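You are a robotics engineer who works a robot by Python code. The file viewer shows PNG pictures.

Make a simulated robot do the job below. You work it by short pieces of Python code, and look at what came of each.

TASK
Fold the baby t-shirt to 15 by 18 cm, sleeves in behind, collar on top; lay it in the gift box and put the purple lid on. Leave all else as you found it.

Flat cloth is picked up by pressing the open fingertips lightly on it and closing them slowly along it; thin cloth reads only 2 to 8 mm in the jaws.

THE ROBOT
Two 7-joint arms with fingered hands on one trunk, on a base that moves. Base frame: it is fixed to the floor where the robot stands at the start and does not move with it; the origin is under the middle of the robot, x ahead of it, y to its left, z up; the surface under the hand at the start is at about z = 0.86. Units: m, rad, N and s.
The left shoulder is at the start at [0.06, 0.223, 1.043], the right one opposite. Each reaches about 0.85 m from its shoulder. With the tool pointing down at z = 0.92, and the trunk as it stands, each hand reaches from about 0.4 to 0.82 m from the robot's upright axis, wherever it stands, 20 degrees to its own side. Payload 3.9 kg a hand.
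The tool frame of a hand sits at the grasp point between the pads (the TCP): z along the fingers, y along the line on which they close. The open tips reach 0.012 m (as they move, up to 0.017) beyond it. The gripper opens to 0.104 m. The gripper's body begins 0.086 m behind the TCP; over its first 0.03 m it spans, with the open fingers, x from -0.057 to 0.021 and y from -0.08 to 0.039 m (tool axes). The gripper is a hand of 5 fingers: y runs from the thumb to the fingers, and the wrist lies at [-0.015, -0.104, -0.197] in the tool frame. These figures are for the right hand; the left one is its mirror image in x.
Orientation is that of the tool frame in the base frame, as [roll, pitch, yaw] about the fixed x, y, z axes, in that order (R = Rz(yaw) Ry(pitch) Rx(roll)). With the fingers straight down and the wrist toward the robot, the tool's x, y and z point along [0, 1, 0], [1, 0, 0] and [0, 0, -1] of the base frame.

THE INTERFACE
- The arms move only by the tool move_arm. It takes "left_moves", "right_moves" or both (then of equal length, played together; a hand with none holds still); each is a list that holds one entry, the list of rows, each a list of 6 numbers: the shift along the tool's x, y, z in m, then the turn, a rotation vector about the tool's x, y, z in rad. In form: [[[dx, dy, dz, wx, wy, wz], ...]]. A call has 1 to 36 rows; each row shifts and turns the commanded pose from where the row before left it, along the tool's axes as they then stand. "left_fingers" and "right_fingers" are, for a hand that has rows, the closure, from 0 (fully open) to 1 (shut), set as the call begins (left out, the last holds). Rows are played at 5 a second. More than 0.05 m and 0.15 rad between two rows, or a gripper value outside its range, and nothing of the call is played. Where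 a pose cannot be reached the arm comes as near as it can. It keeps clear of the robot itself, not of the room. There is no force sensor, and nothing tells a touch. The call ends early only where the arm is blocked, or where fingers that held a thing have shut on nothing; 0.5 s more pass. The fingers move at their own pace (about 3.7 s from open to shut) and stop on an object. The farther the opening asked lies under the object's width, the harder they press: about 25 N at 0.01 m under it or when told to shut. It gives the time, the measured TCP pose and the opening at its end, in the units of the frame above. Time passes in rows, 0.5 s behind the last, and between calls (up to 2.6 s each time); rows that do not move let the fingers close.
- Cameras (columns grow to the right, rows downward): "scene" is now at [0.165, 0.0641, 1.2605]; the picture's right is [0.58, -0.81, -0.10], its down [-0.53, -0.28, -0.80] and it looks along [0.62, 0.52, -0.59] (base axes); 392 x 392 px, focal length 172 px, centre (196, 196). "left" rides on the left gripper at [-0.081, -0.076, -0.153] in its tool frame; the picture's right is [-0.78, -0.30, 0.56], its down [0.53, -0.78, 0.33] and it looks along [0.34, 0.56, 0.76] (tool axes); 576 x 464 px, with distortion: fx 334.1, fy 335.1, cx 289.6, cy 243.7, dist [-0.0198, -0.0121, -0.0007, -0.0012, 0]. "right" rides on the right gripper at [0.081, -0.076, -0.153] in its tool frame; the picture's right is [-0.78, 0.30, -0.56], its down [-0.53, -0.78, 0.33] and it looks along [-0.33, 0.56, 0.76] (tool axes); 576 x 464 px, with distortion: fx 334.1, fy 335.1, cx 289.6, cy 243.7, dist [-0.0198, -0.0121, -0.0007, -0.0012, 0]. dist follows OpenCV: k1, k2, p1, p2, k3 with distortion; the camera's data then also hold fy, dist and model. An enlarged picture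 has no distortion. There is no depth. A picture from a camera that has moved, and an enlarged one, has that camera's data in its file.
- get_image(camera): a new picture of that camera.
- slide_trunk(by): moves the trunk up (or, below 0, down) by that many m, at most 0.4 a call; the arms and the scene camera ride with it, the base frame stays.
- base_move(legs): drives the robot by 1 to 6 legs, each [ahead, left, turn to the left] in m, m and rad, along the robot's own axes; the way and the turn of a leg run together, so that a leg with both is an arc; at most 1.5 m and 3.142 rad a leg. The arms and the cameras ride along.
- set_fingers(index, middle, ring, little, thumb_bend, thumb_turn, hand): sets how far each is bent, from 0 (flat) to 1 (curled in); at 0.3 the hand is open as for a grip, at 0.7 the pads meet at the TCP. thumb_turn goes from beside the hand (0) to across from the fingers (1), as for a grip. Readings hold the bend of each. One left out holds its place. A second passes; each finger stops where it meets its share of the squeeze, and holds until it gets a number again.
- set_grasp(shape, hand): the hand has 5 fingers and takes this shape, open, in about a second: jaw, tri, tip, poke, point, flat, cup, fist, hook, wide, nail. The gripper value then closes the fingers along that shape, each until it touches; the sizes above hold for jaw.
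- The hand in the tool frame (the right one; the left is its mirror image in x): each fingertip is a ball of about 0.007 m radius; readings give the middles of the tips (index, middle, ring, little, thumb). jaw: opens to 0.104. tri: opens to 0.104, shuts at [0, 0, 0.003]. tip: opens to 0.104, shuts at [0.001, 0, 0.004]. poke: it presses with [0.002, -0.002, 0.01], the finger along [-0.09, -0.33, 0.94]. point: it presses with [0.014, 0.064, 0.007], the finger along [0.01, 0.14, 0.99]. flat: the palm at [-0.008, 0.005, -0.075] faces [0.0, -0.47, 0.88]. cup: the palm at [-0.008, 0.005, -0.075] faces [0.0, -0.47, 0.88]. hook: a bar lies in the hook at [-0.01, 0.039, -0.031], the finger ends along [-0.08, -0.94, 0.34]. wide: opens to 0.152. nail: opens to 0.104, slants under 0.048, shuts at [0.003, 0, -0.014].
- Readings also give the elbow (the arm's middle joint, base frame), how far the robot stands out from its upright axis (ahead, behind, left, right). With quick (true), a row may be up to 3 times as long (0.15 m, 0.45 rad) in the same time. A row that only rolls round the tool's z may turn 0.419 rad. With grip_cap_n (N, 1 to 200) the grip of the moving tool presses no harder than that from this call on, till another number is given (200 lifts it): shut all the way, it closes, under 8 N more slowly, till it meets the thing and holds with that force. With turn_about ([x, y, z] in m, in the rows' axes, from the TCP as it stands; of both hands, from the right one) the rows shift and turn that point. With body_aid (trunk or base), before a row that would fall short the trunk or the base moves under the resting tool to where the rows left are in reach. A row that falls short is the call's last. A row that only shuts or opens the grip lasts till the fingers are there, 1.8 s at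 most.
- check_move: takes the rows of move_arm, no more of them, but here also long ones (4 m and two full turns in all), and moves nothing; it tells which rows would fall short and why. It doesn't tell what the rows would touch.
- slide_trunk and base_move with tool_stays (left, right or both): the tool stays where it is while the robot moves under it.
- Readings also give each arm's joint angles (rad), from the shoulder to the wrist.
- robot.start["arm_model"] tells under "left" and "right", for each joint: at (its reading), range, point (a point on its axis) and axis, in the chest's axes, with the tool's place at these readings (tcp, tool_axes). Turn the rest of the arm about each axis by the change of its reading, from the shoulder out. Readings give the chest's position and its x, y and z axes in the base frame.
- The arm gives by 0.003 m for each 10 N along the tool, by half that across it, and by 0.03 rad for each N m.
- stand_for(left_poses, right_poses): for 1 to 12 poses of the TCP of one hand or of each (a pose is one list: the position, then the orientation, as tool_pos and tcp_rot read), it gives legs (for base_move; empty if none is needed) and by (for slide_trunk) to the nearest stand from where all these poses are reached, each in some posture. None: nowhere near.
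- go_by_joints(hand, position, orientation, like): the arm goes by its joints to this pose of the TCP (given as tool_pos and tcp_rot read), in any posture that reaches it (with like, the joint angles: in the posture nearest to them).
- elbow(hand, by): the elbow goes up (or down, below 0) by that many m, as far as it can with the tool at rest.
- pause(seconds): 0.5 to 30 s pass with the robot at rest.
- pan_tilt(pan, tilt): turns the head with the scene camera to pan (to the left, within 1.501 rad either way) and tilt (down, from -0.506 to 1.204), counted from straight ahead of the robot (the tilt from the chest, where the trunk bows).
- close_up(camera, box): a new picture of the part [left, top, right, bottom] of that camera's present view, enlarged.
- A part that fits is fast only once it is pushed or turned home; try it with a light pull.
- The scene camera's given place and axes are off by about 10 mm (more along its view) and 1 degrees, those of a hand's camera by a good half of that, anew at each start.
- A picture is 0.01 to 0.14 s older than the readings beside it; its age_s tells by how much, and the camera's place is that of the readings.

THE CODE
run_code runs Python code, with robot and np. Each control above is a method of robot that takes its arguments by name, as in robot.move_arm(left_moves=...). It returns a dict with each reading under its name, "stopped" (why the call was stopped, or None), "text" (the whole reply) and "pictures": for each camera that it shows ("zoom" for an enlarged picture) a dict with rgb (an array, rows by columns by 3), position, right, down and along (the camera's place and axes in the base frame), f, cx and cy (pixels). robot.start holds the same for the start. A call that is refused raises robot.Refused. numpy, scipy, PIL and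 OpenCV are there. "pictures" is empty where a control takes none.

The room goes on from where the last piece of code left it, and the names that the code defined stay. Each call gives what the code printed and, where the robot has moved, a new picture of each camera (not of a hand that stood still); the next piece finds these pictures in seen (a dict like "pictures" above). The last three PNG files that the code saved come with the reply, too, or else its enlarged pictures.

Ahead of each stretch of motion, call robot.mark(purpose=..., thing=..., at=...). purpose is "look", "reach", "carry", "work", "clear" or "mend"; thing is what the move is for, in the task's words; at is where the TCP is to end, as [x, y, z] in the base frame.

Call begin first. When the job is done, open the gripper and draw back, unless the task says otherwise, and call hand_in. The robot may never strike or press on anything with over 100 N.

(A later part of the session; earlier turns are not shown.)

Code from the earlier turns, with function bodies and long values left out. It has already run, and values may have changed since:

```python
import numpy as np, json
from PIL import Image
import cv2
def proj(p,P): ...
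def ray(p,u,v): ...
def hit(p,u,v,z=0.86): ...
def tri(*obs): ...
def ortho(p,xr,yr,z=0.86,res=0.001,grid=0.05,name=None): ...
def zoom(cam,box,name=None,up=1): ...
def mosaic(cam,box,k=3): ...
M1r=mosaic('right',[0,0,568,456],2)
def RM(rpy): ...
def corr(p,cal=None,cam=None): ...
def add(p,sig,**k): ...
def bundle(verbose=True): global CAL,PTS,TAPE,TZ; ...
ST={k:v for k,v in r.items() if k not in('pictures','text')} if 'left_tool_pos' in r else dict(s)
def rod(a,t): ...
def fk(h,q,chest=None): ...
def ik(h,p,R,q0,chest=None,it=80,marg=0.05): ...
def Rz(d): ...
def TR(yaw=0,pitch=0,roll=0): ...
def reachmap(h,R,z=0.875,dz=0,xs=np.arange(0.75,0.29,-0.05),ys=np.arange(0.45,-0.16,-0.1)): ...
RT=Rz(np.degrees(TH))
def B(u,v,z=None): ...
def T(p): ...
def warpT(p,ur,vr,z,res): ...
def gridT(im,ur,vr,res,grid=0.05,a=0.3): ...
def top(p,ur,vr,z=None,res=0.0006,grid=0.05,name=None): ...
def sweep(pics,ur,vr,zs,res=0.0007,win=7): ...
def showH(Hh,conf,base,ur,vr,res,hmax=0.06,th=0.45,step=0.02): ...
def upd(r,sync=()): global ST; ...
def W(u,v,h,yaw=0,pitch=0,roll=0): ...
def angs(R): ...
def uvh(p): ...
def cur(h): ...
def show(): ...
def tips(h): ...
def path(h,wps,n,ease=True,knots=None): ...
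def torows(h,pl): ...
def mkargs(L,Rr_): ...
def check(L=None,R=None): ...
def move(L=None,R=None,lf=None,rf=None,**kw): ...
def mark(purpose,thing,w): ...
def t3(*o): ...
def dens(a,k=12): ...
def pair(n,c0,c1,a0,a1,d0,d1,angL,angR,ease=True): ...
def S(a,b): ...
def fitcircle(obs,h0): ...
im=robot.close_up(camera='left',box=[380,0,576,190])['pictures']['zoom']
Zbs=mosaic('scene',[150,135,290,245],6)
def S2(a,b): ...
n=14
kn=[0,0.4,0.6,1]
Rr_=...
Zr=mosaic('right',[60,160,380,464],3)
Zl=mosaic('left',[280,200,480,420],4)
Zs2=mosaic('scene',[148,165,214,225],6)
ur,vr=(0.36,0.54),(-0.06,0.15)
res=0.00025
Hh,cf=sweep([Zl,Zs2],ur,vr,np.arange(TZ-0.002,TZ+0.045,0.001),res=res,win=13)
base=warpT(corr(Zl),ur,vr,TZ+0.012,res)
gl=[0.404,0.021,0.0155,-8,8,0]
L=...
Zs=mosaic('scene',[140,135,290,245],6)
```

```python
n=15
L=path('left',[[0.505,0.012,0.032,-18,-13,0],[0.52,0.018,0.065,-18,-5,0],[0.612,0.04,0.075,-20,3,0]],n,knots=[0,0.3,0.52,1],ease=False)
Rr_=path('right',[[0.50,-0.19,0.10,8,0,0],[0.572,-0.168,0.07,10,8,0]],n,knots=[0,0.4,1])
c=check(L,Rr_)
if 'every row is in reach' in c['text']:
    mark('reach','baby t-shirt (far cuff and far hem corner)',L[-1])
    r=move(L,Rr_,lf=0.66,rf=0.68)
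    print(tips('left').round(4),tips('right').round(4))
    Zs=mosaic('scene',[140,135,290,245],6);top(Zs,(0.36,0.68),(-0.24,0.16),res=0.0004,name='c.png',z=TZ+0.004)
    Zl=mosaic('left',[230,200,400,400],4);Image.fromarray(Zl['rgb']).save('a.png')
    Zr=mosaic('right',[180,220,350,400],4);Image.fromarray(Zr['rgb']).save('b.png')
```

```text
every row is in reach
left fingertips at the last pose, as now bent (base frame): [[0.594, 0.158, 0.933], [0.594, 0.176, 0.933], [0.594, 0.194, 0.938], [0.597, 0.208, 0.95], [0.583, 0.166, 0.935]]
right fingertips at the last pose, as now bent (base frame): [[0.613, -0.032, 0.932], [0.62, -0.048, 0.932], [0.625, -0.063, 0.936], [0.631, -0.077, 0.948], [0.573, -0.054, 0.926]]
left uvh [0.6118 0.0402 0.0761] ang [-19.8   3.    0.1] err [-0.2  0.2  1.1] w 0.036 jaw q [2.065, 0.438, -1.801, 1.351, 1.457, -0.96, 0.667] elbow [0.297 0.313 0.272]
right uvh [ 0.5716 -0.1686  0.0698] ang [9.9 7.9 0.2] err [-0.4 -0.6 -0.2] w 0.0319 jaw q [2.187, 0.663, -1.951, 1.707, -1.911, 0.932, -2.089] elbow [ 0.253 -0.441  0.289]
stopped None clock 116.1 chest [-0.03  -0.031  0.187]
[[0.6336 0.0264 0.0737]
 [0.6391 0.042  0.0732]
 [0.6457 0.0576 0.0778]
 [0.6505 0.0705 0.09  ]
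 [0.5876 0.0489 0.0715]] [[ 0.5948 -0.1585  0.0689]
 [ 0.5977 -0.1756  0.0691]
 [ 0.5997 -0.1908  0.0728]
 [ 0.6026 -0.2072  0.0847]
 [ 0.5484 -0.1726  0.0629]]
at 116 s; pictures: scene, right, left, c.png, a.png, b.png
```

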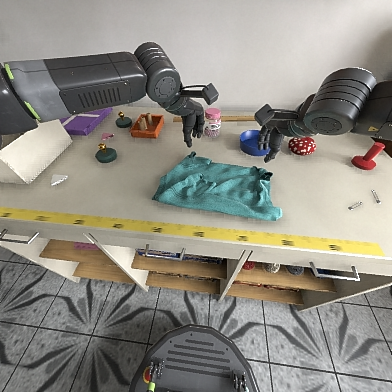

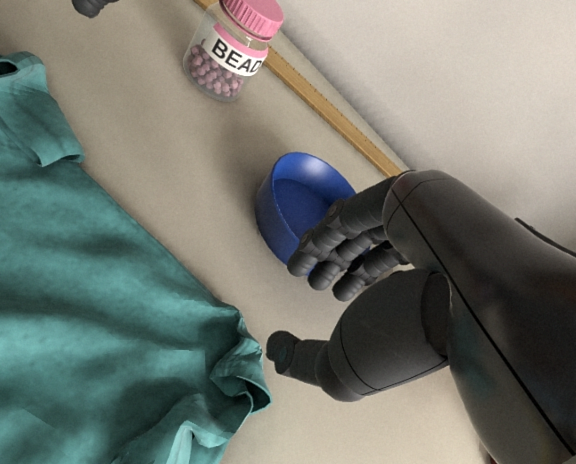

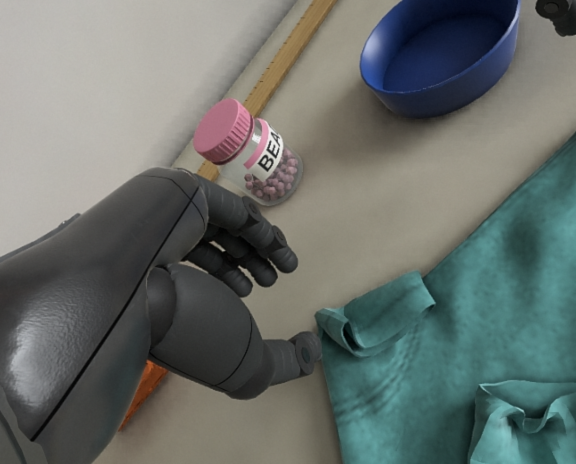

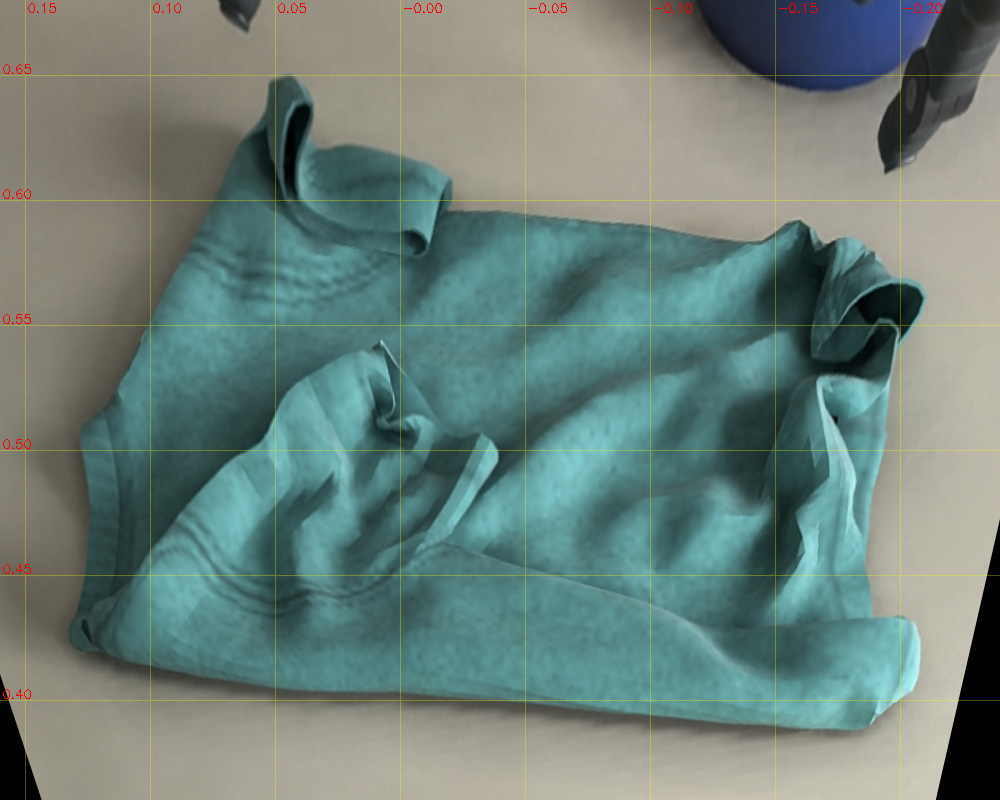

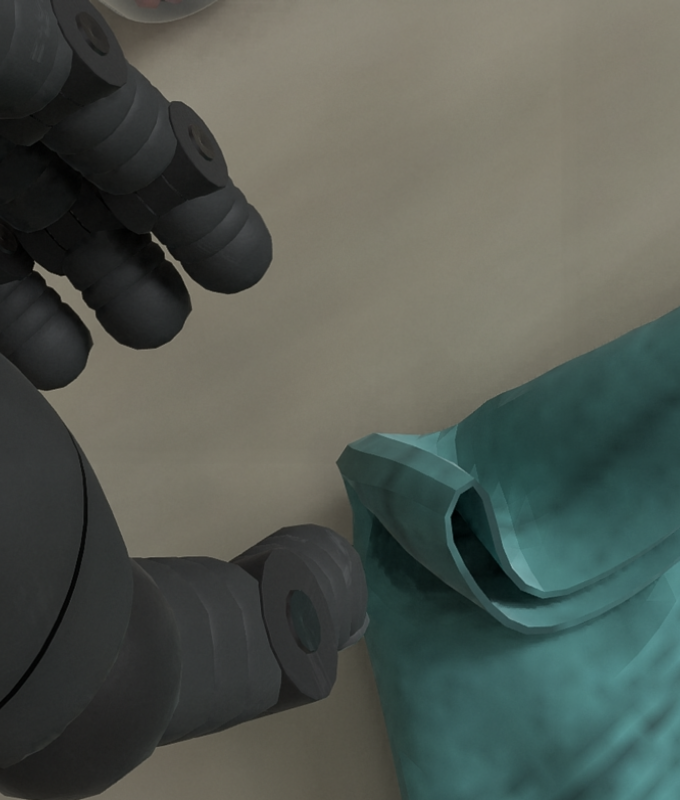

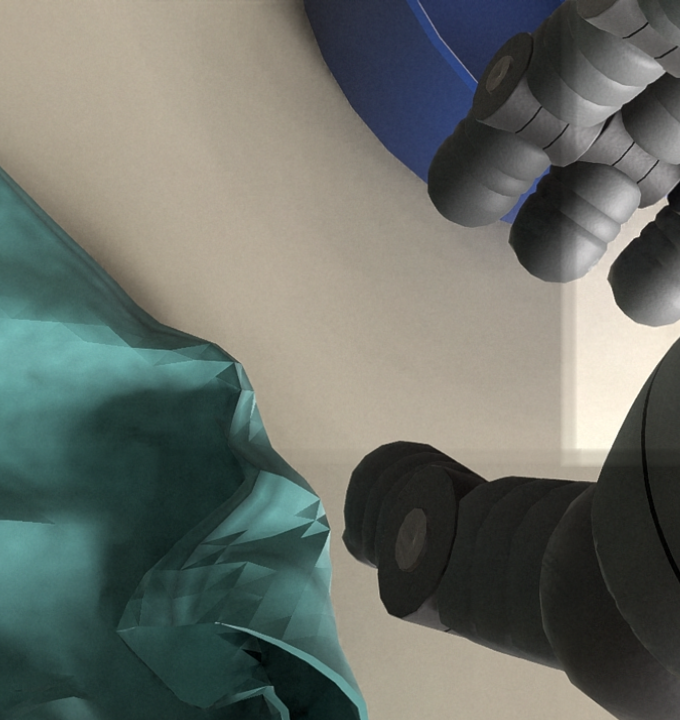

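```python
pR=B(0.4111,-0.271,TZ+0.0999);RR_=RT@TR(-14.9,1.9,0);c=corr(im)
def intool(a,b,x):
    o,d=ray(c,a/1.5,b/1.5);o=RR_.T@(o-pR);d=RR_.T@d;return (o+d*(x-o[0])/d[0]).round(4)
for nm,(a,b,x) in dict(pipC=(296,428,0.013),pipOut=(232,420,0.013),dipC=(390,552,0.013),dipOut=(340,570,0.013),tip=(497,578,0.005),midPip=(186,358,-0.004),midPipLow=(215,402,-0.004)).items():print(nm,intool(a,b,x))
Zl2=mosaic('left',[340,0,540,130],4);Image.fromarray(Zl2['rgb']).save('a.png')
cs=corr(Zs)
def Tt(u,v): return tuple(proj(cs,B(u,v,TZ+0.004))[0])
print('bump',t3((Zs,*Tt(0.5915,-0.159)),(Zr,232,355)))
print('curl',t3((Zs,*Tt(0.584,-0.18)),(Zr,328,525)))
print('corner',t3((Zs,*Tt(0.5385,-0.165)),(Zr,118,631)))
print('fin',t3((Zs,*Tt(0.639,0.041)),(Zl,468,484)),t3((Zs,*Tt(0.648,0.051)),(Zl,340,458)),t3((Zs,*Tt(0.592,0.041)),(Zl,530,632)))
```

```text
pipC [ 0.013   0.0441 -0.0327]
pipOut [ 0.013   0.0511 -0.0366]
dipC [ 0.013   0.0392 -0.0089]
dipOut [ 0.013   0.0463 -0.0074]
tip [0.005  0.0307 0.0065]
midPip [-0.004   0.062  -0.0378]
midPipLow [-0.004   0.061  -0.0294]
bump (array([ 0.5817, -0.1561,  0.0119]), [0.0001, 0.0001])
curl (array([ 0.5602, -0.1754,  0.025 ]), [0.0042, 0.0042])
corner (array([ 0.5368, -0.1647,  0.0056]), [0.0003, 0.0003])
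fin (array([0.6018, 0.0343, 0.0307]), [0.0019, 0.0019]) (array([0.6304, 0.0488, 0.0167]), [0.0004, 0.0004]) (array([0.5867, 0.0429, 0.0091]), [0.0028, 0.0028])
at 116 s; pictures: a.png
```

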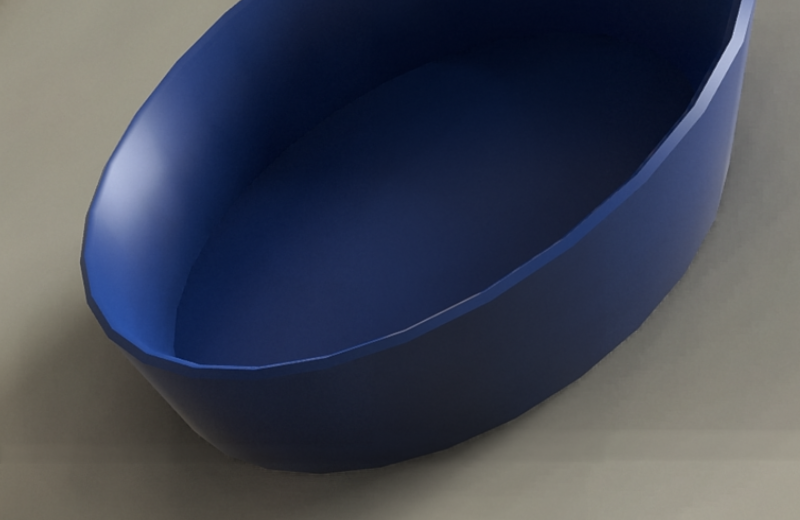

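```python
sol=fitcircle([(M1r,[(648,268),(700,298),(733,350),(614,305),(622,350),(650,390)]),(Zl2,[(81,262),(110,335),(190,374),(330,365),(500,290),(640,180),(750,20),(150,90)]),(Zbs,[(714*.75,30*.75),(770*.75,84*.75),(880*.75,106*.75),(995*.75,52*.75)])],0.035)
print(sol.x.round(4),np.round(sol.fun,4))
gl=[0.613,0.040,0.0145,-15,-3,0];gr=[0.573,-0.162,0.0145,6,2,0]
clear=sol.x[0]-sol.x[2]-(gr[0]+0.058);print('clearance',clear)
if clear>0.004:
    mark('reach','baby t-shirt (far cuff and far hem corner)',gl)
    r=move(path('left',[gl],6),path('right',[gr],6))
    za=zoom('left',[220,220,400,400],'a.png',1.2);zb=zoom('right',[190,200,390,400],'b.png',1.2)
    zc=zoom('left',[380,0,576,160],'c.png',1.2)
```

```text
[ 0.7049 -0.1699  0.0586  0.0342] [-0.0003 -0.0033  0.0004 -0.0015 -0.0001  0.0002  0.0008  0.0002 -0.0002
 -0.0003 -0.0009 -0.0008  0.0004  0.0021  0.0014  0.0015 -0.0008  0.0012]
clearance 0.015316464087511528
left uvh [0.613  0.0402 0.0155] ang [-15.   -3.1   0.2] err [-0.   0.2  1. ] w 0.036 jaw q [1.988, 0.37, -1.85, 1.274, 1.45, -0.984, 0.733] elbow [0.31  0.293 0.25 ]
right uvh [ 0.5723 -0.1621  0.0145] ang [5.9 2.  0.2] err [-0.7 -0.1  0. ] w 0.032 jaw q [2.112, 0.585, -1.998, 1.641, -1.902, 0.949, -2.016] elbow [ 0.274 -0.419  0.274]
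stopped None clock 117.7 chest [-0.03  -0.031  0.187]
at 118 s; pictures: scene, right, left, a.png, b.png, c.png
```

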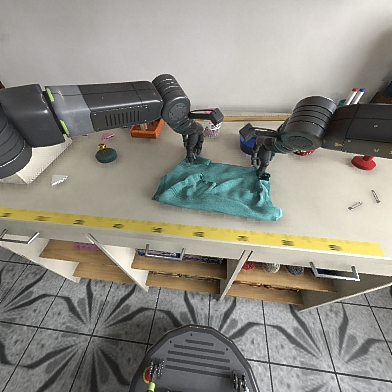

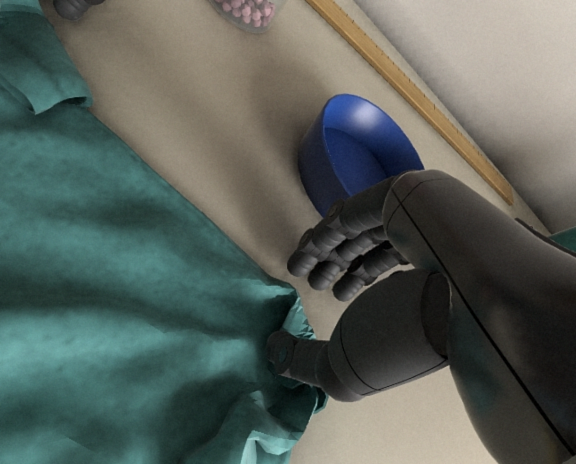

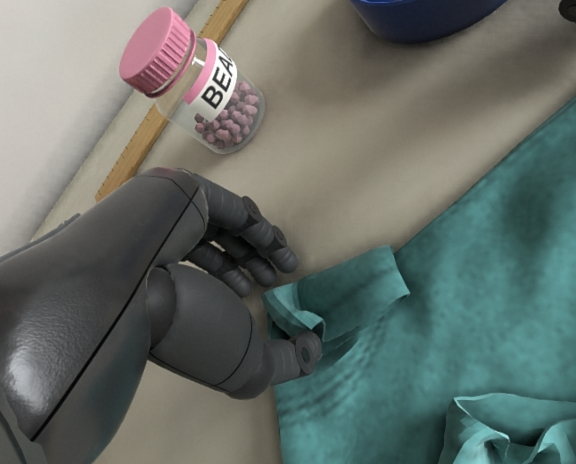

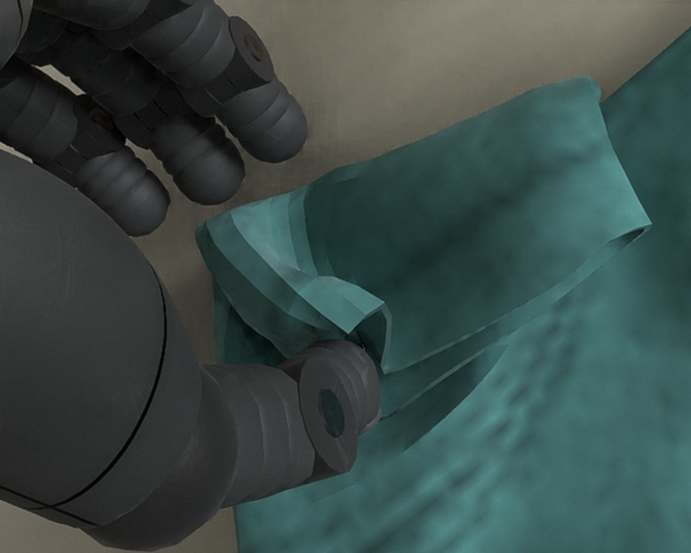

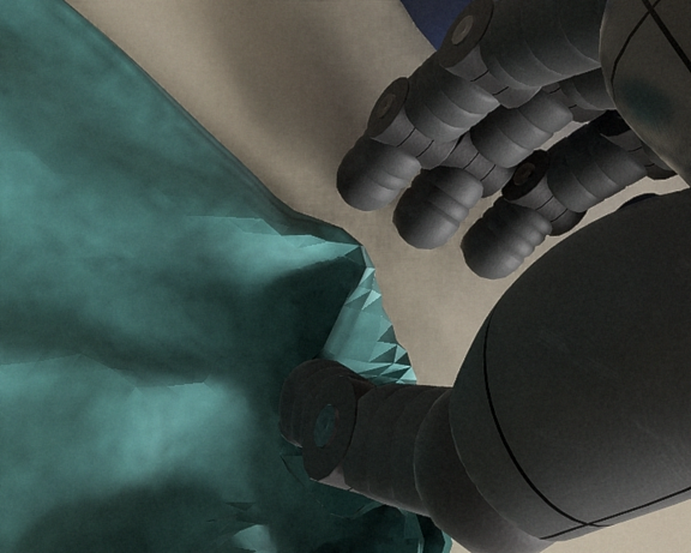

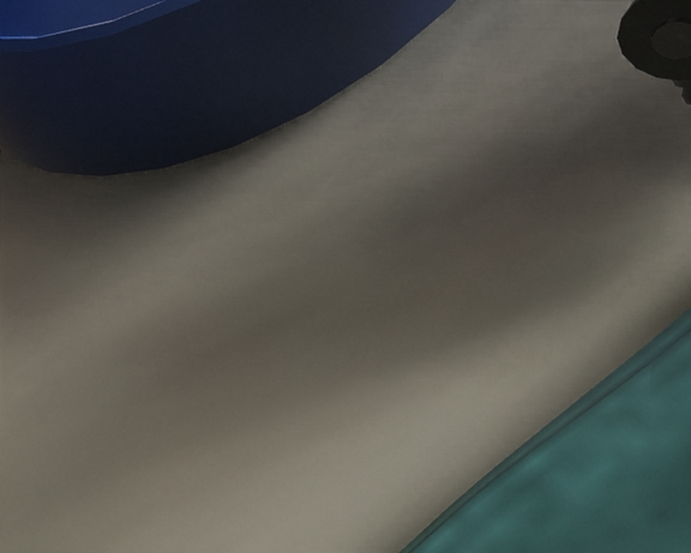

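```python
gl=[0.610,0.040,0.0128,-15,-3,0];gr=[0.567,-0.163,0.0132,6,-2,0]
r=move(path('left',[gl],7),path('right',[gr],7),lf=1,rf=1)
for h in('left','right'):print(ST[h+'_fingertips'])
L=path('left',[[0.595,0.041,0.045,-15,0,0]],6);Rr_=path('right',[[0.558,-0.166,0.036,6,0,0]],6)
mark('work','baby t-shirt (fold the far side in)',L[-1])
r=move(L,Rr_)
for h in('left','right'):print(ST[h+'_fingertips'])
za=zoom('left',[200,200,440,420],'a.png',1.2);zb=zoom('right',[150,200,390,440],'b.png',1.2)
Zs=mosaic('scene',[140,135,290,245],6);top(Zs,(0.36,0.68),(-0.24,0.16),res=0.0004,name='c.png',z=TZ+0.004);
```

```text
left uvh [0.6099 0.0402 0.0135] ang [-15.   -3.    0.2] err [-0.1  0.2  0.7] w 0.0 jaw q [1.986, 0.377, -1.852, 1.29, 1.442, -0.983, 0.745] elbow [0.31  0.295 0.249]
right uvh [ 0.5665 -0.1634  0.0134] ang [ 5.8 -1.9  0.2] err [-0.5 -0.4  0.2] w 0.0 jaw q [2.11, 0.574, -1.986, 1.604, -1.805, 0.981, -2.091] elbow [ 0.276 -0.416  0.275]
stopped None clock 120.5 chest [-0.03  -0.031  0.187]
[[-0.0066, 0.0044, 0.0053], [0.0127, -0.0002, 0.0034], [0.0262, -0.0001, 0.0005], [0.042, 0.0023, -0.0121], [0.001, -0.0075, 0.0039]]
[[0.0062, -0.0021, 0.0019], [-0.0142, 0.0047, 0.0052], [-0.0272, -0.0012, 0.0012], [-0.0436, 0.0021, -0.0122], [-0.0027, -0.0002, 0.0005]]
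left uvh [0.5951 0.0415 0.0455] ang [-14.9   0.1   0.1] err [0.1 0.5 0.5] w 0.0 jaw q [2.047, 0.436, -1.834, 1.419, 1.391, -1.002, 0.831] elbow [0.299 0.314 0.266]
right uvh [ 0.5579 -0.1663  0.0356] ang [ 5.8 -0.1  0.2] err [-0.1 -0.3 -0.4] w 0.0 jaw q [2.155, 0.609, -1.974, 1.665, -1.819, 1.007, -2.066] elbow [ 0.266 -0.426  0.284]
stopped None clock 122.3 chest [-0.03  -0.031  0.187]
[[-0.0066, 0.0044, 0.0053], [0.0127, -0.0002, 0.0034], [0.0262, -0.0001, 0.0005], [0.042, 0.0023, -0.0121], [0.001, -0.0075, 0.0039]]
[[0.0062, -0.0021, 0.0019], [-0.0142, 0.0047, 0.0052], [-0.0272, -0.0012, 0.0012], [-0.0436, 0.0021, -0.0122], [-0.0027, -0.0002, 0.0005]]
at 122 s; pictures: scene, right, left, a.png, b.png, c.png
```

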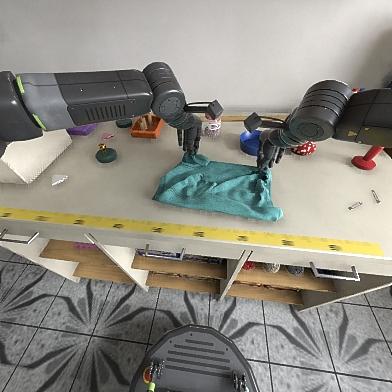

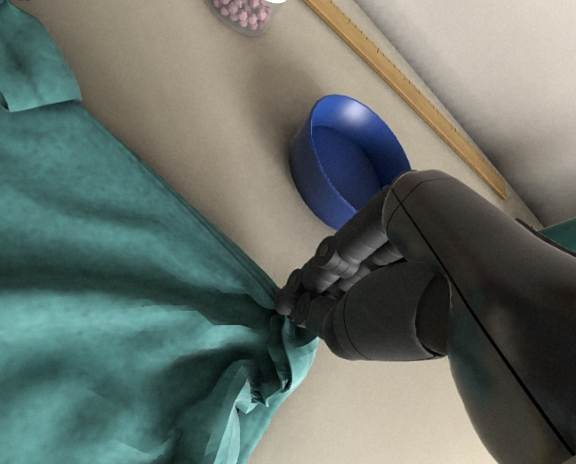

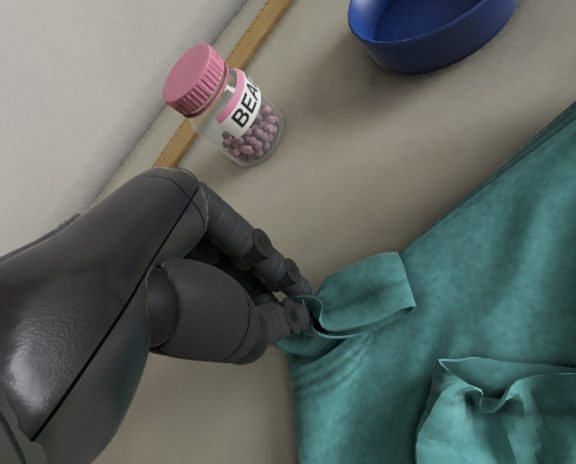

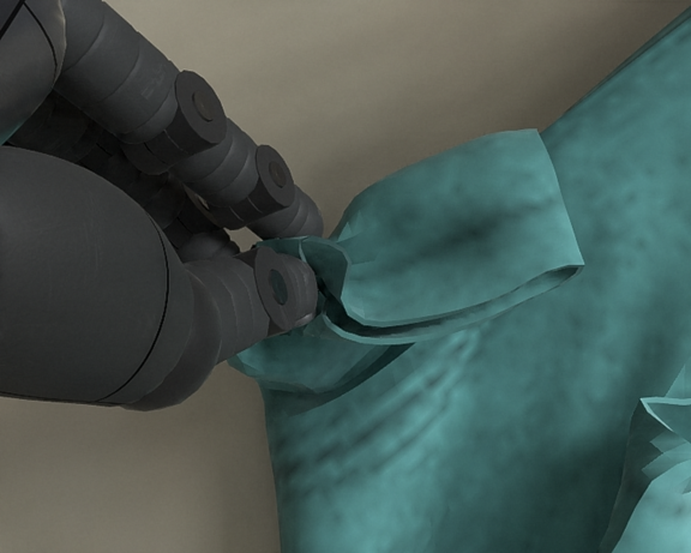

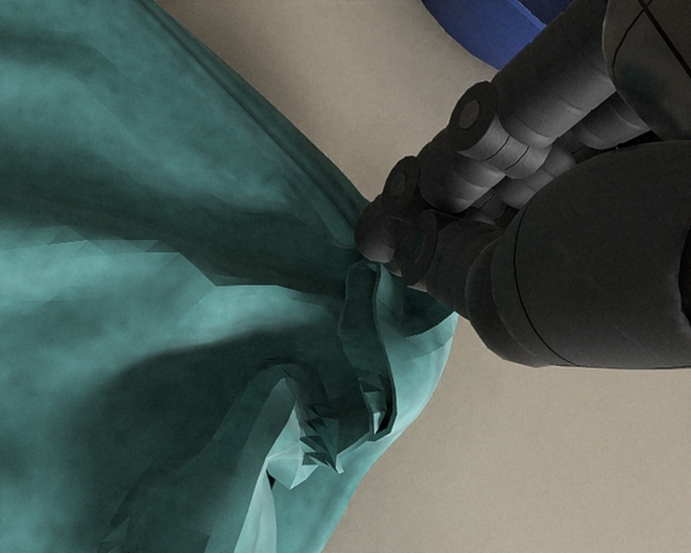

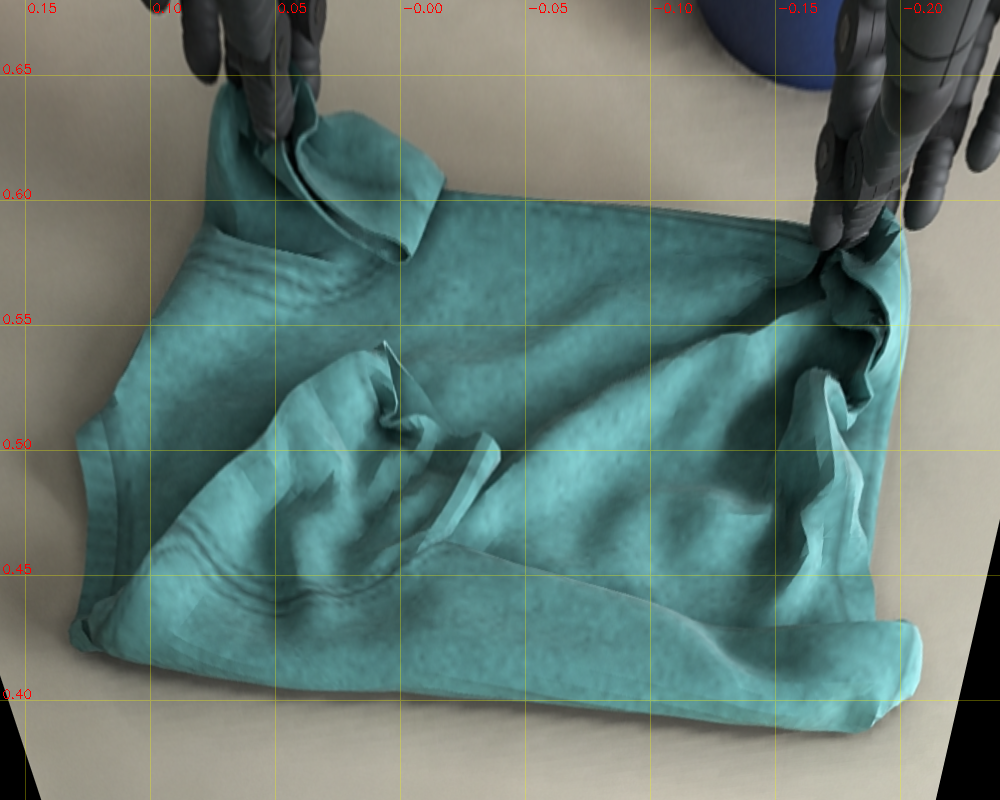

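```python
n=13;kn=[0,0.33,0.68,1]
L=path('left',[[0.560,0.043,0.085,-17,6,0],[0.508,0.044,0.072,-19,13,0],[0.478,0.044,0.036,-20,18,0]],n,knots=kn)
Rr_=path('right',[[0.540,-0.168,0.044,8,6,0],[0.518,-0.168,0.037,10,13,0],[0.504,-0.168,0.022,12,18,0]],n,knots=kn)
c=check(L,Rr_)
if 'every row is in reach' in c['text']:
    r=move(L,Rr_)
    Zs=mosaic('scene',[140,135,290,245],6);top(Zs,(0.36,0.62),(-0.24,0.16),res=0.0004,name='c.png',z=TZ+0.006)
    Zr=mosaic('right',[0,0,400,464],2);Zl=mosaic('left',[176,0,576,464],2)
    top(Zr,(0.36,0.62),(-0.24,0.16),res=0.0004,name='a.png',z=TZ+0.006);top(Zl,(0.36,0.62),(-0.24,0.16),res=0.0004,name='b.png',z=TZ+0.006)
```

```text
every row is in reach
left fingertips at the last pose, as now bent (base frame): [[0.462, 0.134, 0.895], [0.461, 0.155, 0.895], [0.462, 0.169, 0.899], [0.462, 0.184, 0.911], [0.452, 0.144, 0.893]]
right fingertips at the last pose, as now bent (base frame): [[0.524, -0.055, 0.881], [0.539, -0.071, 0.881], [0.538, -0.085, 0.883], [0.543, -0.101, 0.896], [0.529, -0.063, 0.883]]
left uvh [0.4771 0.0442 0.0364] ang [-19.7  18.   -0.1] err [-0.9  0.2  0.4] w 0.0 jaw q [2.051, 0.744, -1.871, 2.161, 0.733, -1.011, 1.419] elbow [0.25 0.4  0.25]
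right uvh [ 0.503  -0.1682  0.0219] ang [11.9 17.8 -0.1] err [-1.  -0.2 -0.1] w 0.0 jaw q [2.114, 0.831, -2.009, 2.121, -2.447, 0.967, -1.672] elbow [ 0.229 -0.484  0.256]
stopped None clock 125.4 chest [-0.031 -0.031  0.187]
at 126 s; pictures: scene, right, left, c.png, a.png, b.png
```

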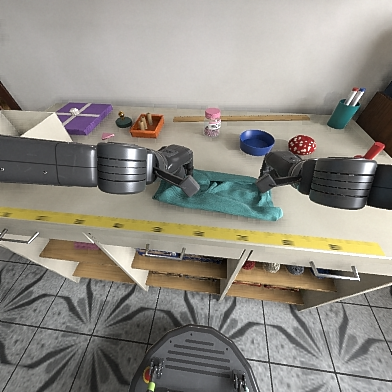

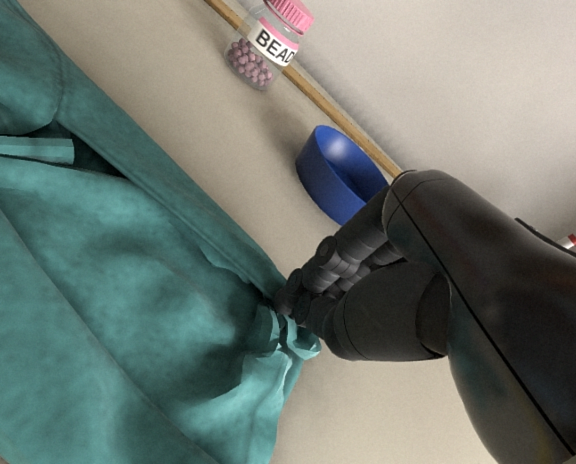

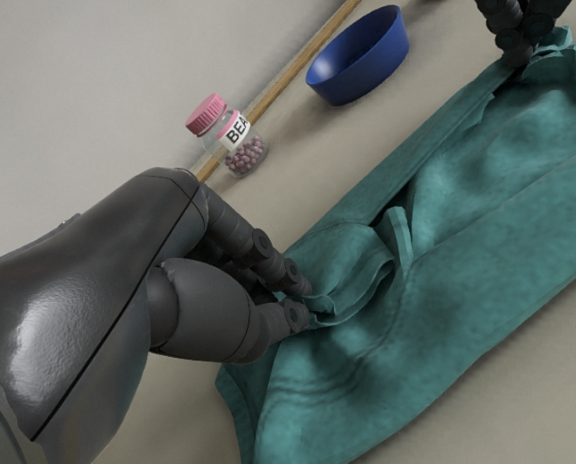

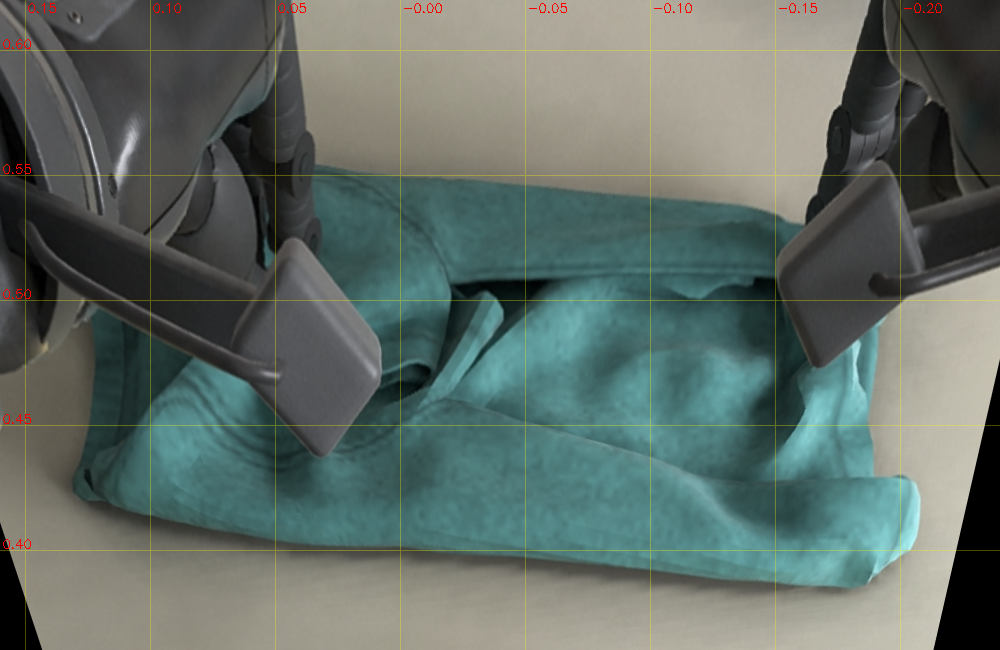

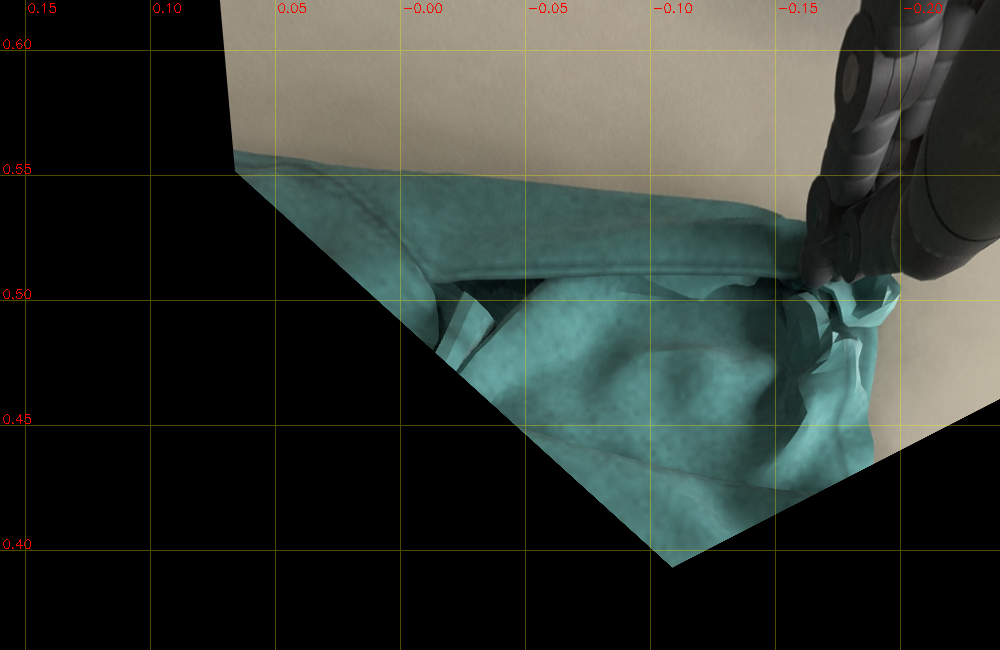

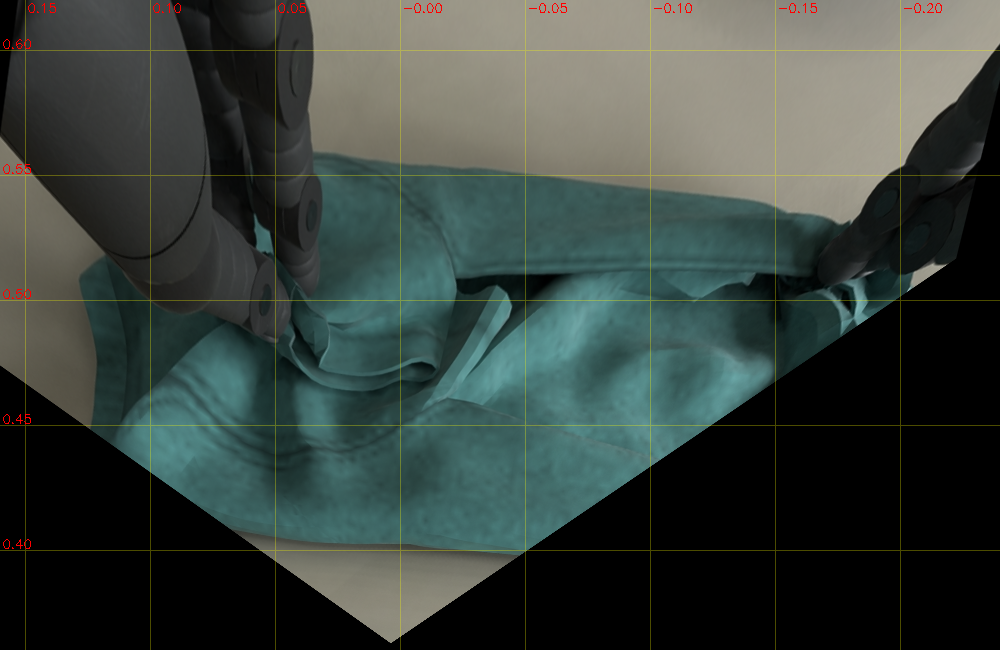

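```python
n=15;kn=[0,0.15,0.38,0.6,1]
L=path('left',[[0.476,0.043,0.030,-20,18,0],[0.476,0.043,0.036,-20,16,0],[0.478,0.046,0.07,-24,12,0],[0.49,0.03,0.14,-50,4,0]],n,knots=kn,ease=False)
Rr_=path('right',[[0.504,-0.168,0.021,12,18,0],[0.505,-0.168,0.027,12,16,0],[0.505,-0.175,0.065,14,12,0],[0.46,-0.27,0.16,25,4,0]],n,knots=kn,ease=False)
c=check(L,Rr_)
if 'every row is in reach' in c['text']:
    mark('clear','baby t-shirt (let go of the far side)',L[-1])
    r=move(L,Rr_,lf=0.55,rf=0.55)
    Zs=mosaic('scene',[140,135,290,245],6);top(Zs,(0.36,0.62),(-0.24,0.16),res=0.0004,name='c.png',z=TZ+0.006)
    Zr=mosaic('right',[0,0,400,464],2);Zl=mosaic('left',[176,0,576,464],2)
    top(Zr,(0.36,0.62),(-0.24,0.16),res=0.0004,name='a.png',z=TZ+0.006);top(Zl,(0.36,0.62),(-0.24,0.16),res=0.0004,name='b.png',z=TZ+0.006)
```

```text
every row is in reach
left fingertips at the last pose, as now bent (base frame): [[0.472, 0.123, 0.998], [0.481, 0.141, 0.999], [0.489, 0.152, 1.003], [0.499, 0.163, 1.015], [0.467, 0.136, 0.999]]
right fingertips at the last pose, as now bent (base frame): [[0.5, -0.166, 1.019], [0.518, -0.178, 1.017], [0.521, -0.192, 1.021], [0.532, -0.203, 1.034], [0.507, -0.172, 1.021]]
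left uvh [0.4894 0.0295 0.1401] ang [-50.2   4.    0.2] err [-0.6 -0.5  0.1] w 0.0463 jaw q [2.183, 0.66, -1.703, 1.695, 1.803, -0.96, 0.185] elbow [0.252 0.378 0.296]
right uvh [ 0.4593 -0.2709  0.159 ] ang [24.8  4.1  0.1] err [-0.7 -0.9 -1. ] w 0.0482 jaw q [2.468, 1.086, -1.92, 1.913, -1.44, 1.077, -2.723] elbow [ 0.137 -0.535  0.29 ]
stopped None clock 129.3 chest [-0.032 -0.031  0.189]
at 129 s; pictures: scene, right, left, c.png, a.png, b.png
```

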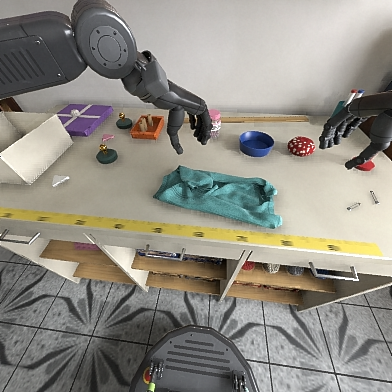

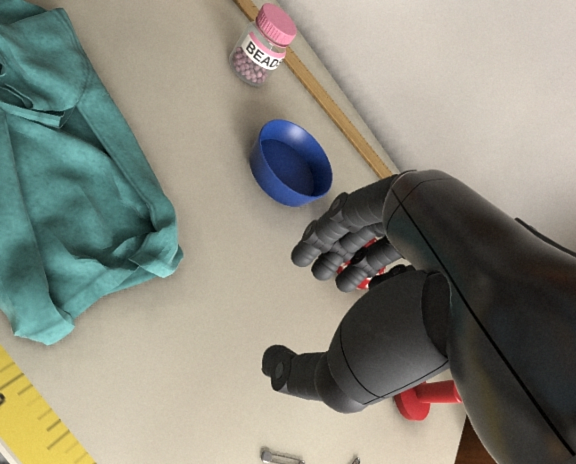

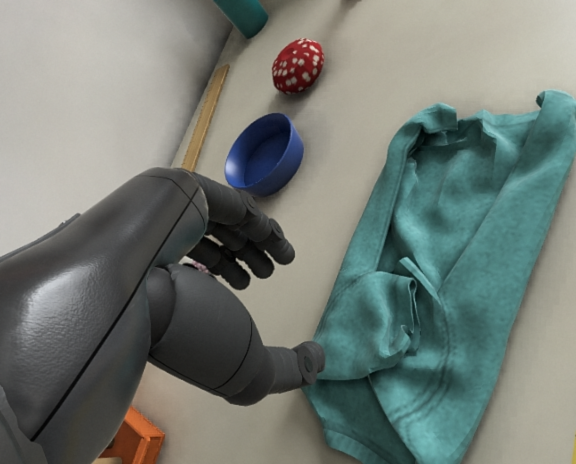

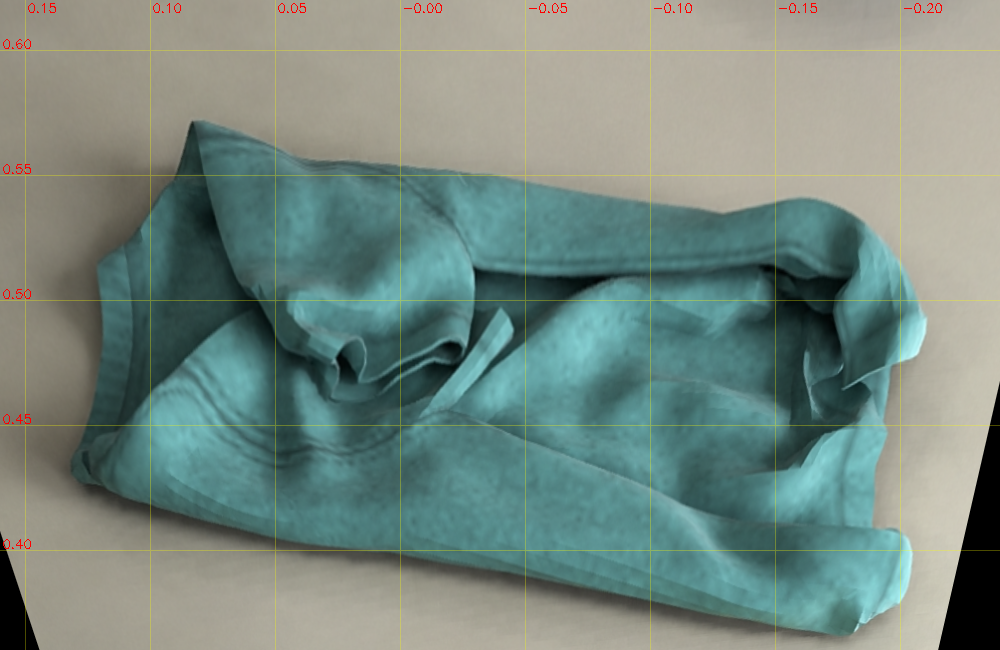

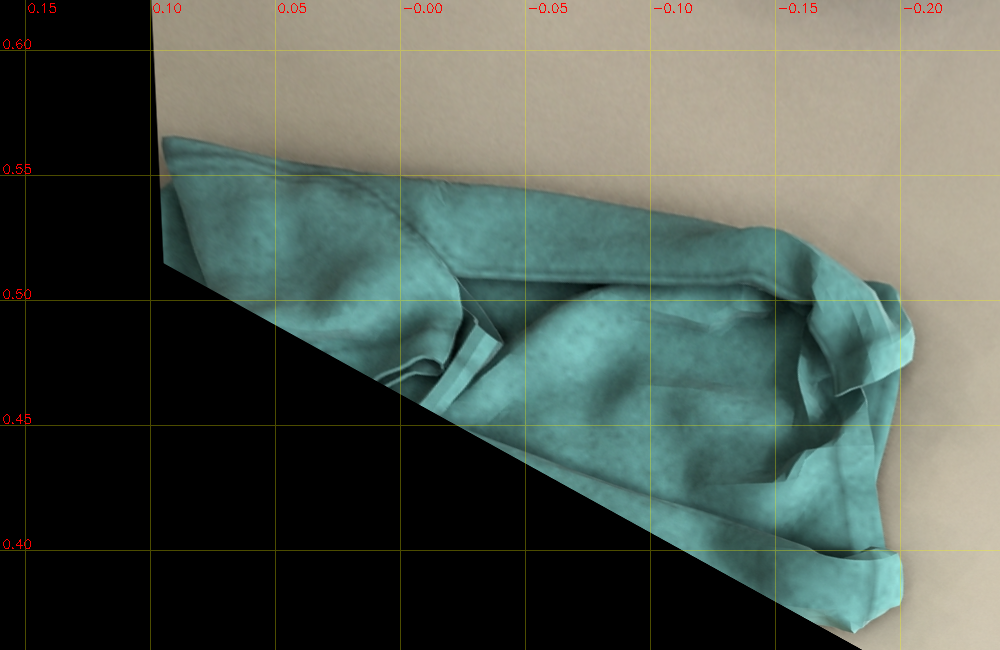

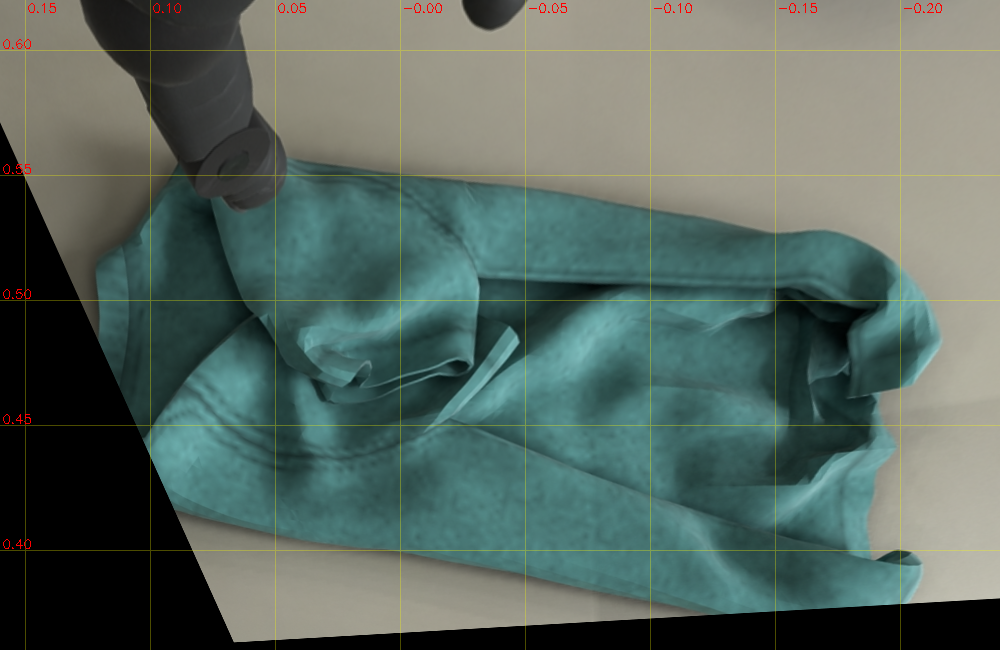

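```python
ur,vr=(0.34,0.58),(-0.23,0.15);res=0.0004
Hh,cf=sweep([Zs,Zl],ur,vr,np.arange(TZ-0.002,TZ+0.045,0.001),res=res,win=9)
H2,c2=sweep([Zs,Zr],ur,vr,np.arange(TZ-0.002,TZ+0.045,0.001),res=res,win=9)
Hm=np.where(c2>cf,H2,Hh);cm=np.maximum(cf,c2)
base=warpT(corr(Zs),ur,vr,TZ+0.012,res)
Image.fromarray(showH(cv2.medianBlur(Hm.astype(np.float32),5),cm,base,ur,vr,res,hmax=0.035,th=0.5,step=0.01)).save('a.png')
zb=zoom('right',[0,200,200,360],'b.png',1.6)
q0=np.array(ST['right_joint angles']);print(q0)
def swivel_solutions(h,w,seed,n=14):
    p,R=W(*w);out=[]
    rng=np.random.default_rng(0)
    for i in range(n*3):
        q,e=ik(h,p,R,seed+rng.normal(0,0.35,7)*(i>0))
        if e<1e-3: out.append((uvh(fk(h,q)[2][3]).round(3),q.round(2)))
    out.sort(key=lambda a:a[0][2]);return out[::max(1,len(out)//6)]
qf=q0.copy();qf[4]+=np.pi;qf[5]*=-1;qf[6]+=np.pi
for w in([0.378,-0.19,0.08,80,0,0],[0.42,0.07,0.04,80,-15,0]):
    print(w)
    for a in swivel_solutions('right',w,qf):print('  flipped',a)
    for a in swivel_solutions('right',w,q0):print('  as is',a)
```

```text
[ 2.468  1.086 -1.92   1.913 -1.44   1.077 -2.723]
[0.378, -0.19, 0.08, 80, 0, 0]
  flipped (array([ 0.206, -0.517,  0.157]), array([ 1.57,  0.97, -1.03,  1.98,  1.88, -1.38, -0.38]))
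  flipped (array([ 0.188, -0.528,  0.225]), array([ 1.98,  1.03, -1.55,  1.98,  2.05, -1.15, -0.48]))
  flipped (array([ 0.183, -0.528,  0.242]), array([ 2.09,  1.03, -1.68,  1.98,  2.1 , -1.1 , -0.51]))
  flipped (array([ 0.179, -0.526,  0.258]), array([ 2.19,  1.02, -1.81,  1.98,  2.15, -1.05, -0.54]))
  flipped (array([ 0.175, -0.523,  0.276]), array([ 2.3 ,  1.  , -1.95,  1.98,  2.21, -0.99, -0.59]))
  flipped (array([ 0.172, -0.521,  0.287]), array([ 2.36,  0.99, -2.03,  1.98,  2.25, -0.96, -0.62]))
[0.42, 0.07, 0.04, 80, -15, 0]
  flipped (array([ 0.336, -0.265,  0.197]), array([ 1.78,  0.08, -1.38,  1.41,  1.6 , -1.39, -0.07]))
  flipped (array([ 0.329, -0.269,  0.249]), array([ 1.96,  0.1 , -1.62,  1.41,  1.81, -1.2 , -0.09]))
  flipped (array([ 0.325, -0.267,  0.264]), array([ 2.01,  0.09, -1.68,  1.41,  1.88, -1.15, -0.11]))
  flipped (array([ 0.319, -0.264,  0.286]), array([ 2.08,  0.08, -1.79,  1.41,  1.99, -1.07, -0.14]))
  flipped (array([ 0.317, -0.262,  0.292]), array([ 2.1 ,  0.08, -1.81,  1.41,  2.02, -1.05, -0.15]))
  flipped (array([ 0.31 , -0.256,  0.311]), array([ 2.17,  0.06, -1.91,  1.41,  2.13, -0.98, -0.2 ]))
at 129 s; pictures: a.png, b.png
```

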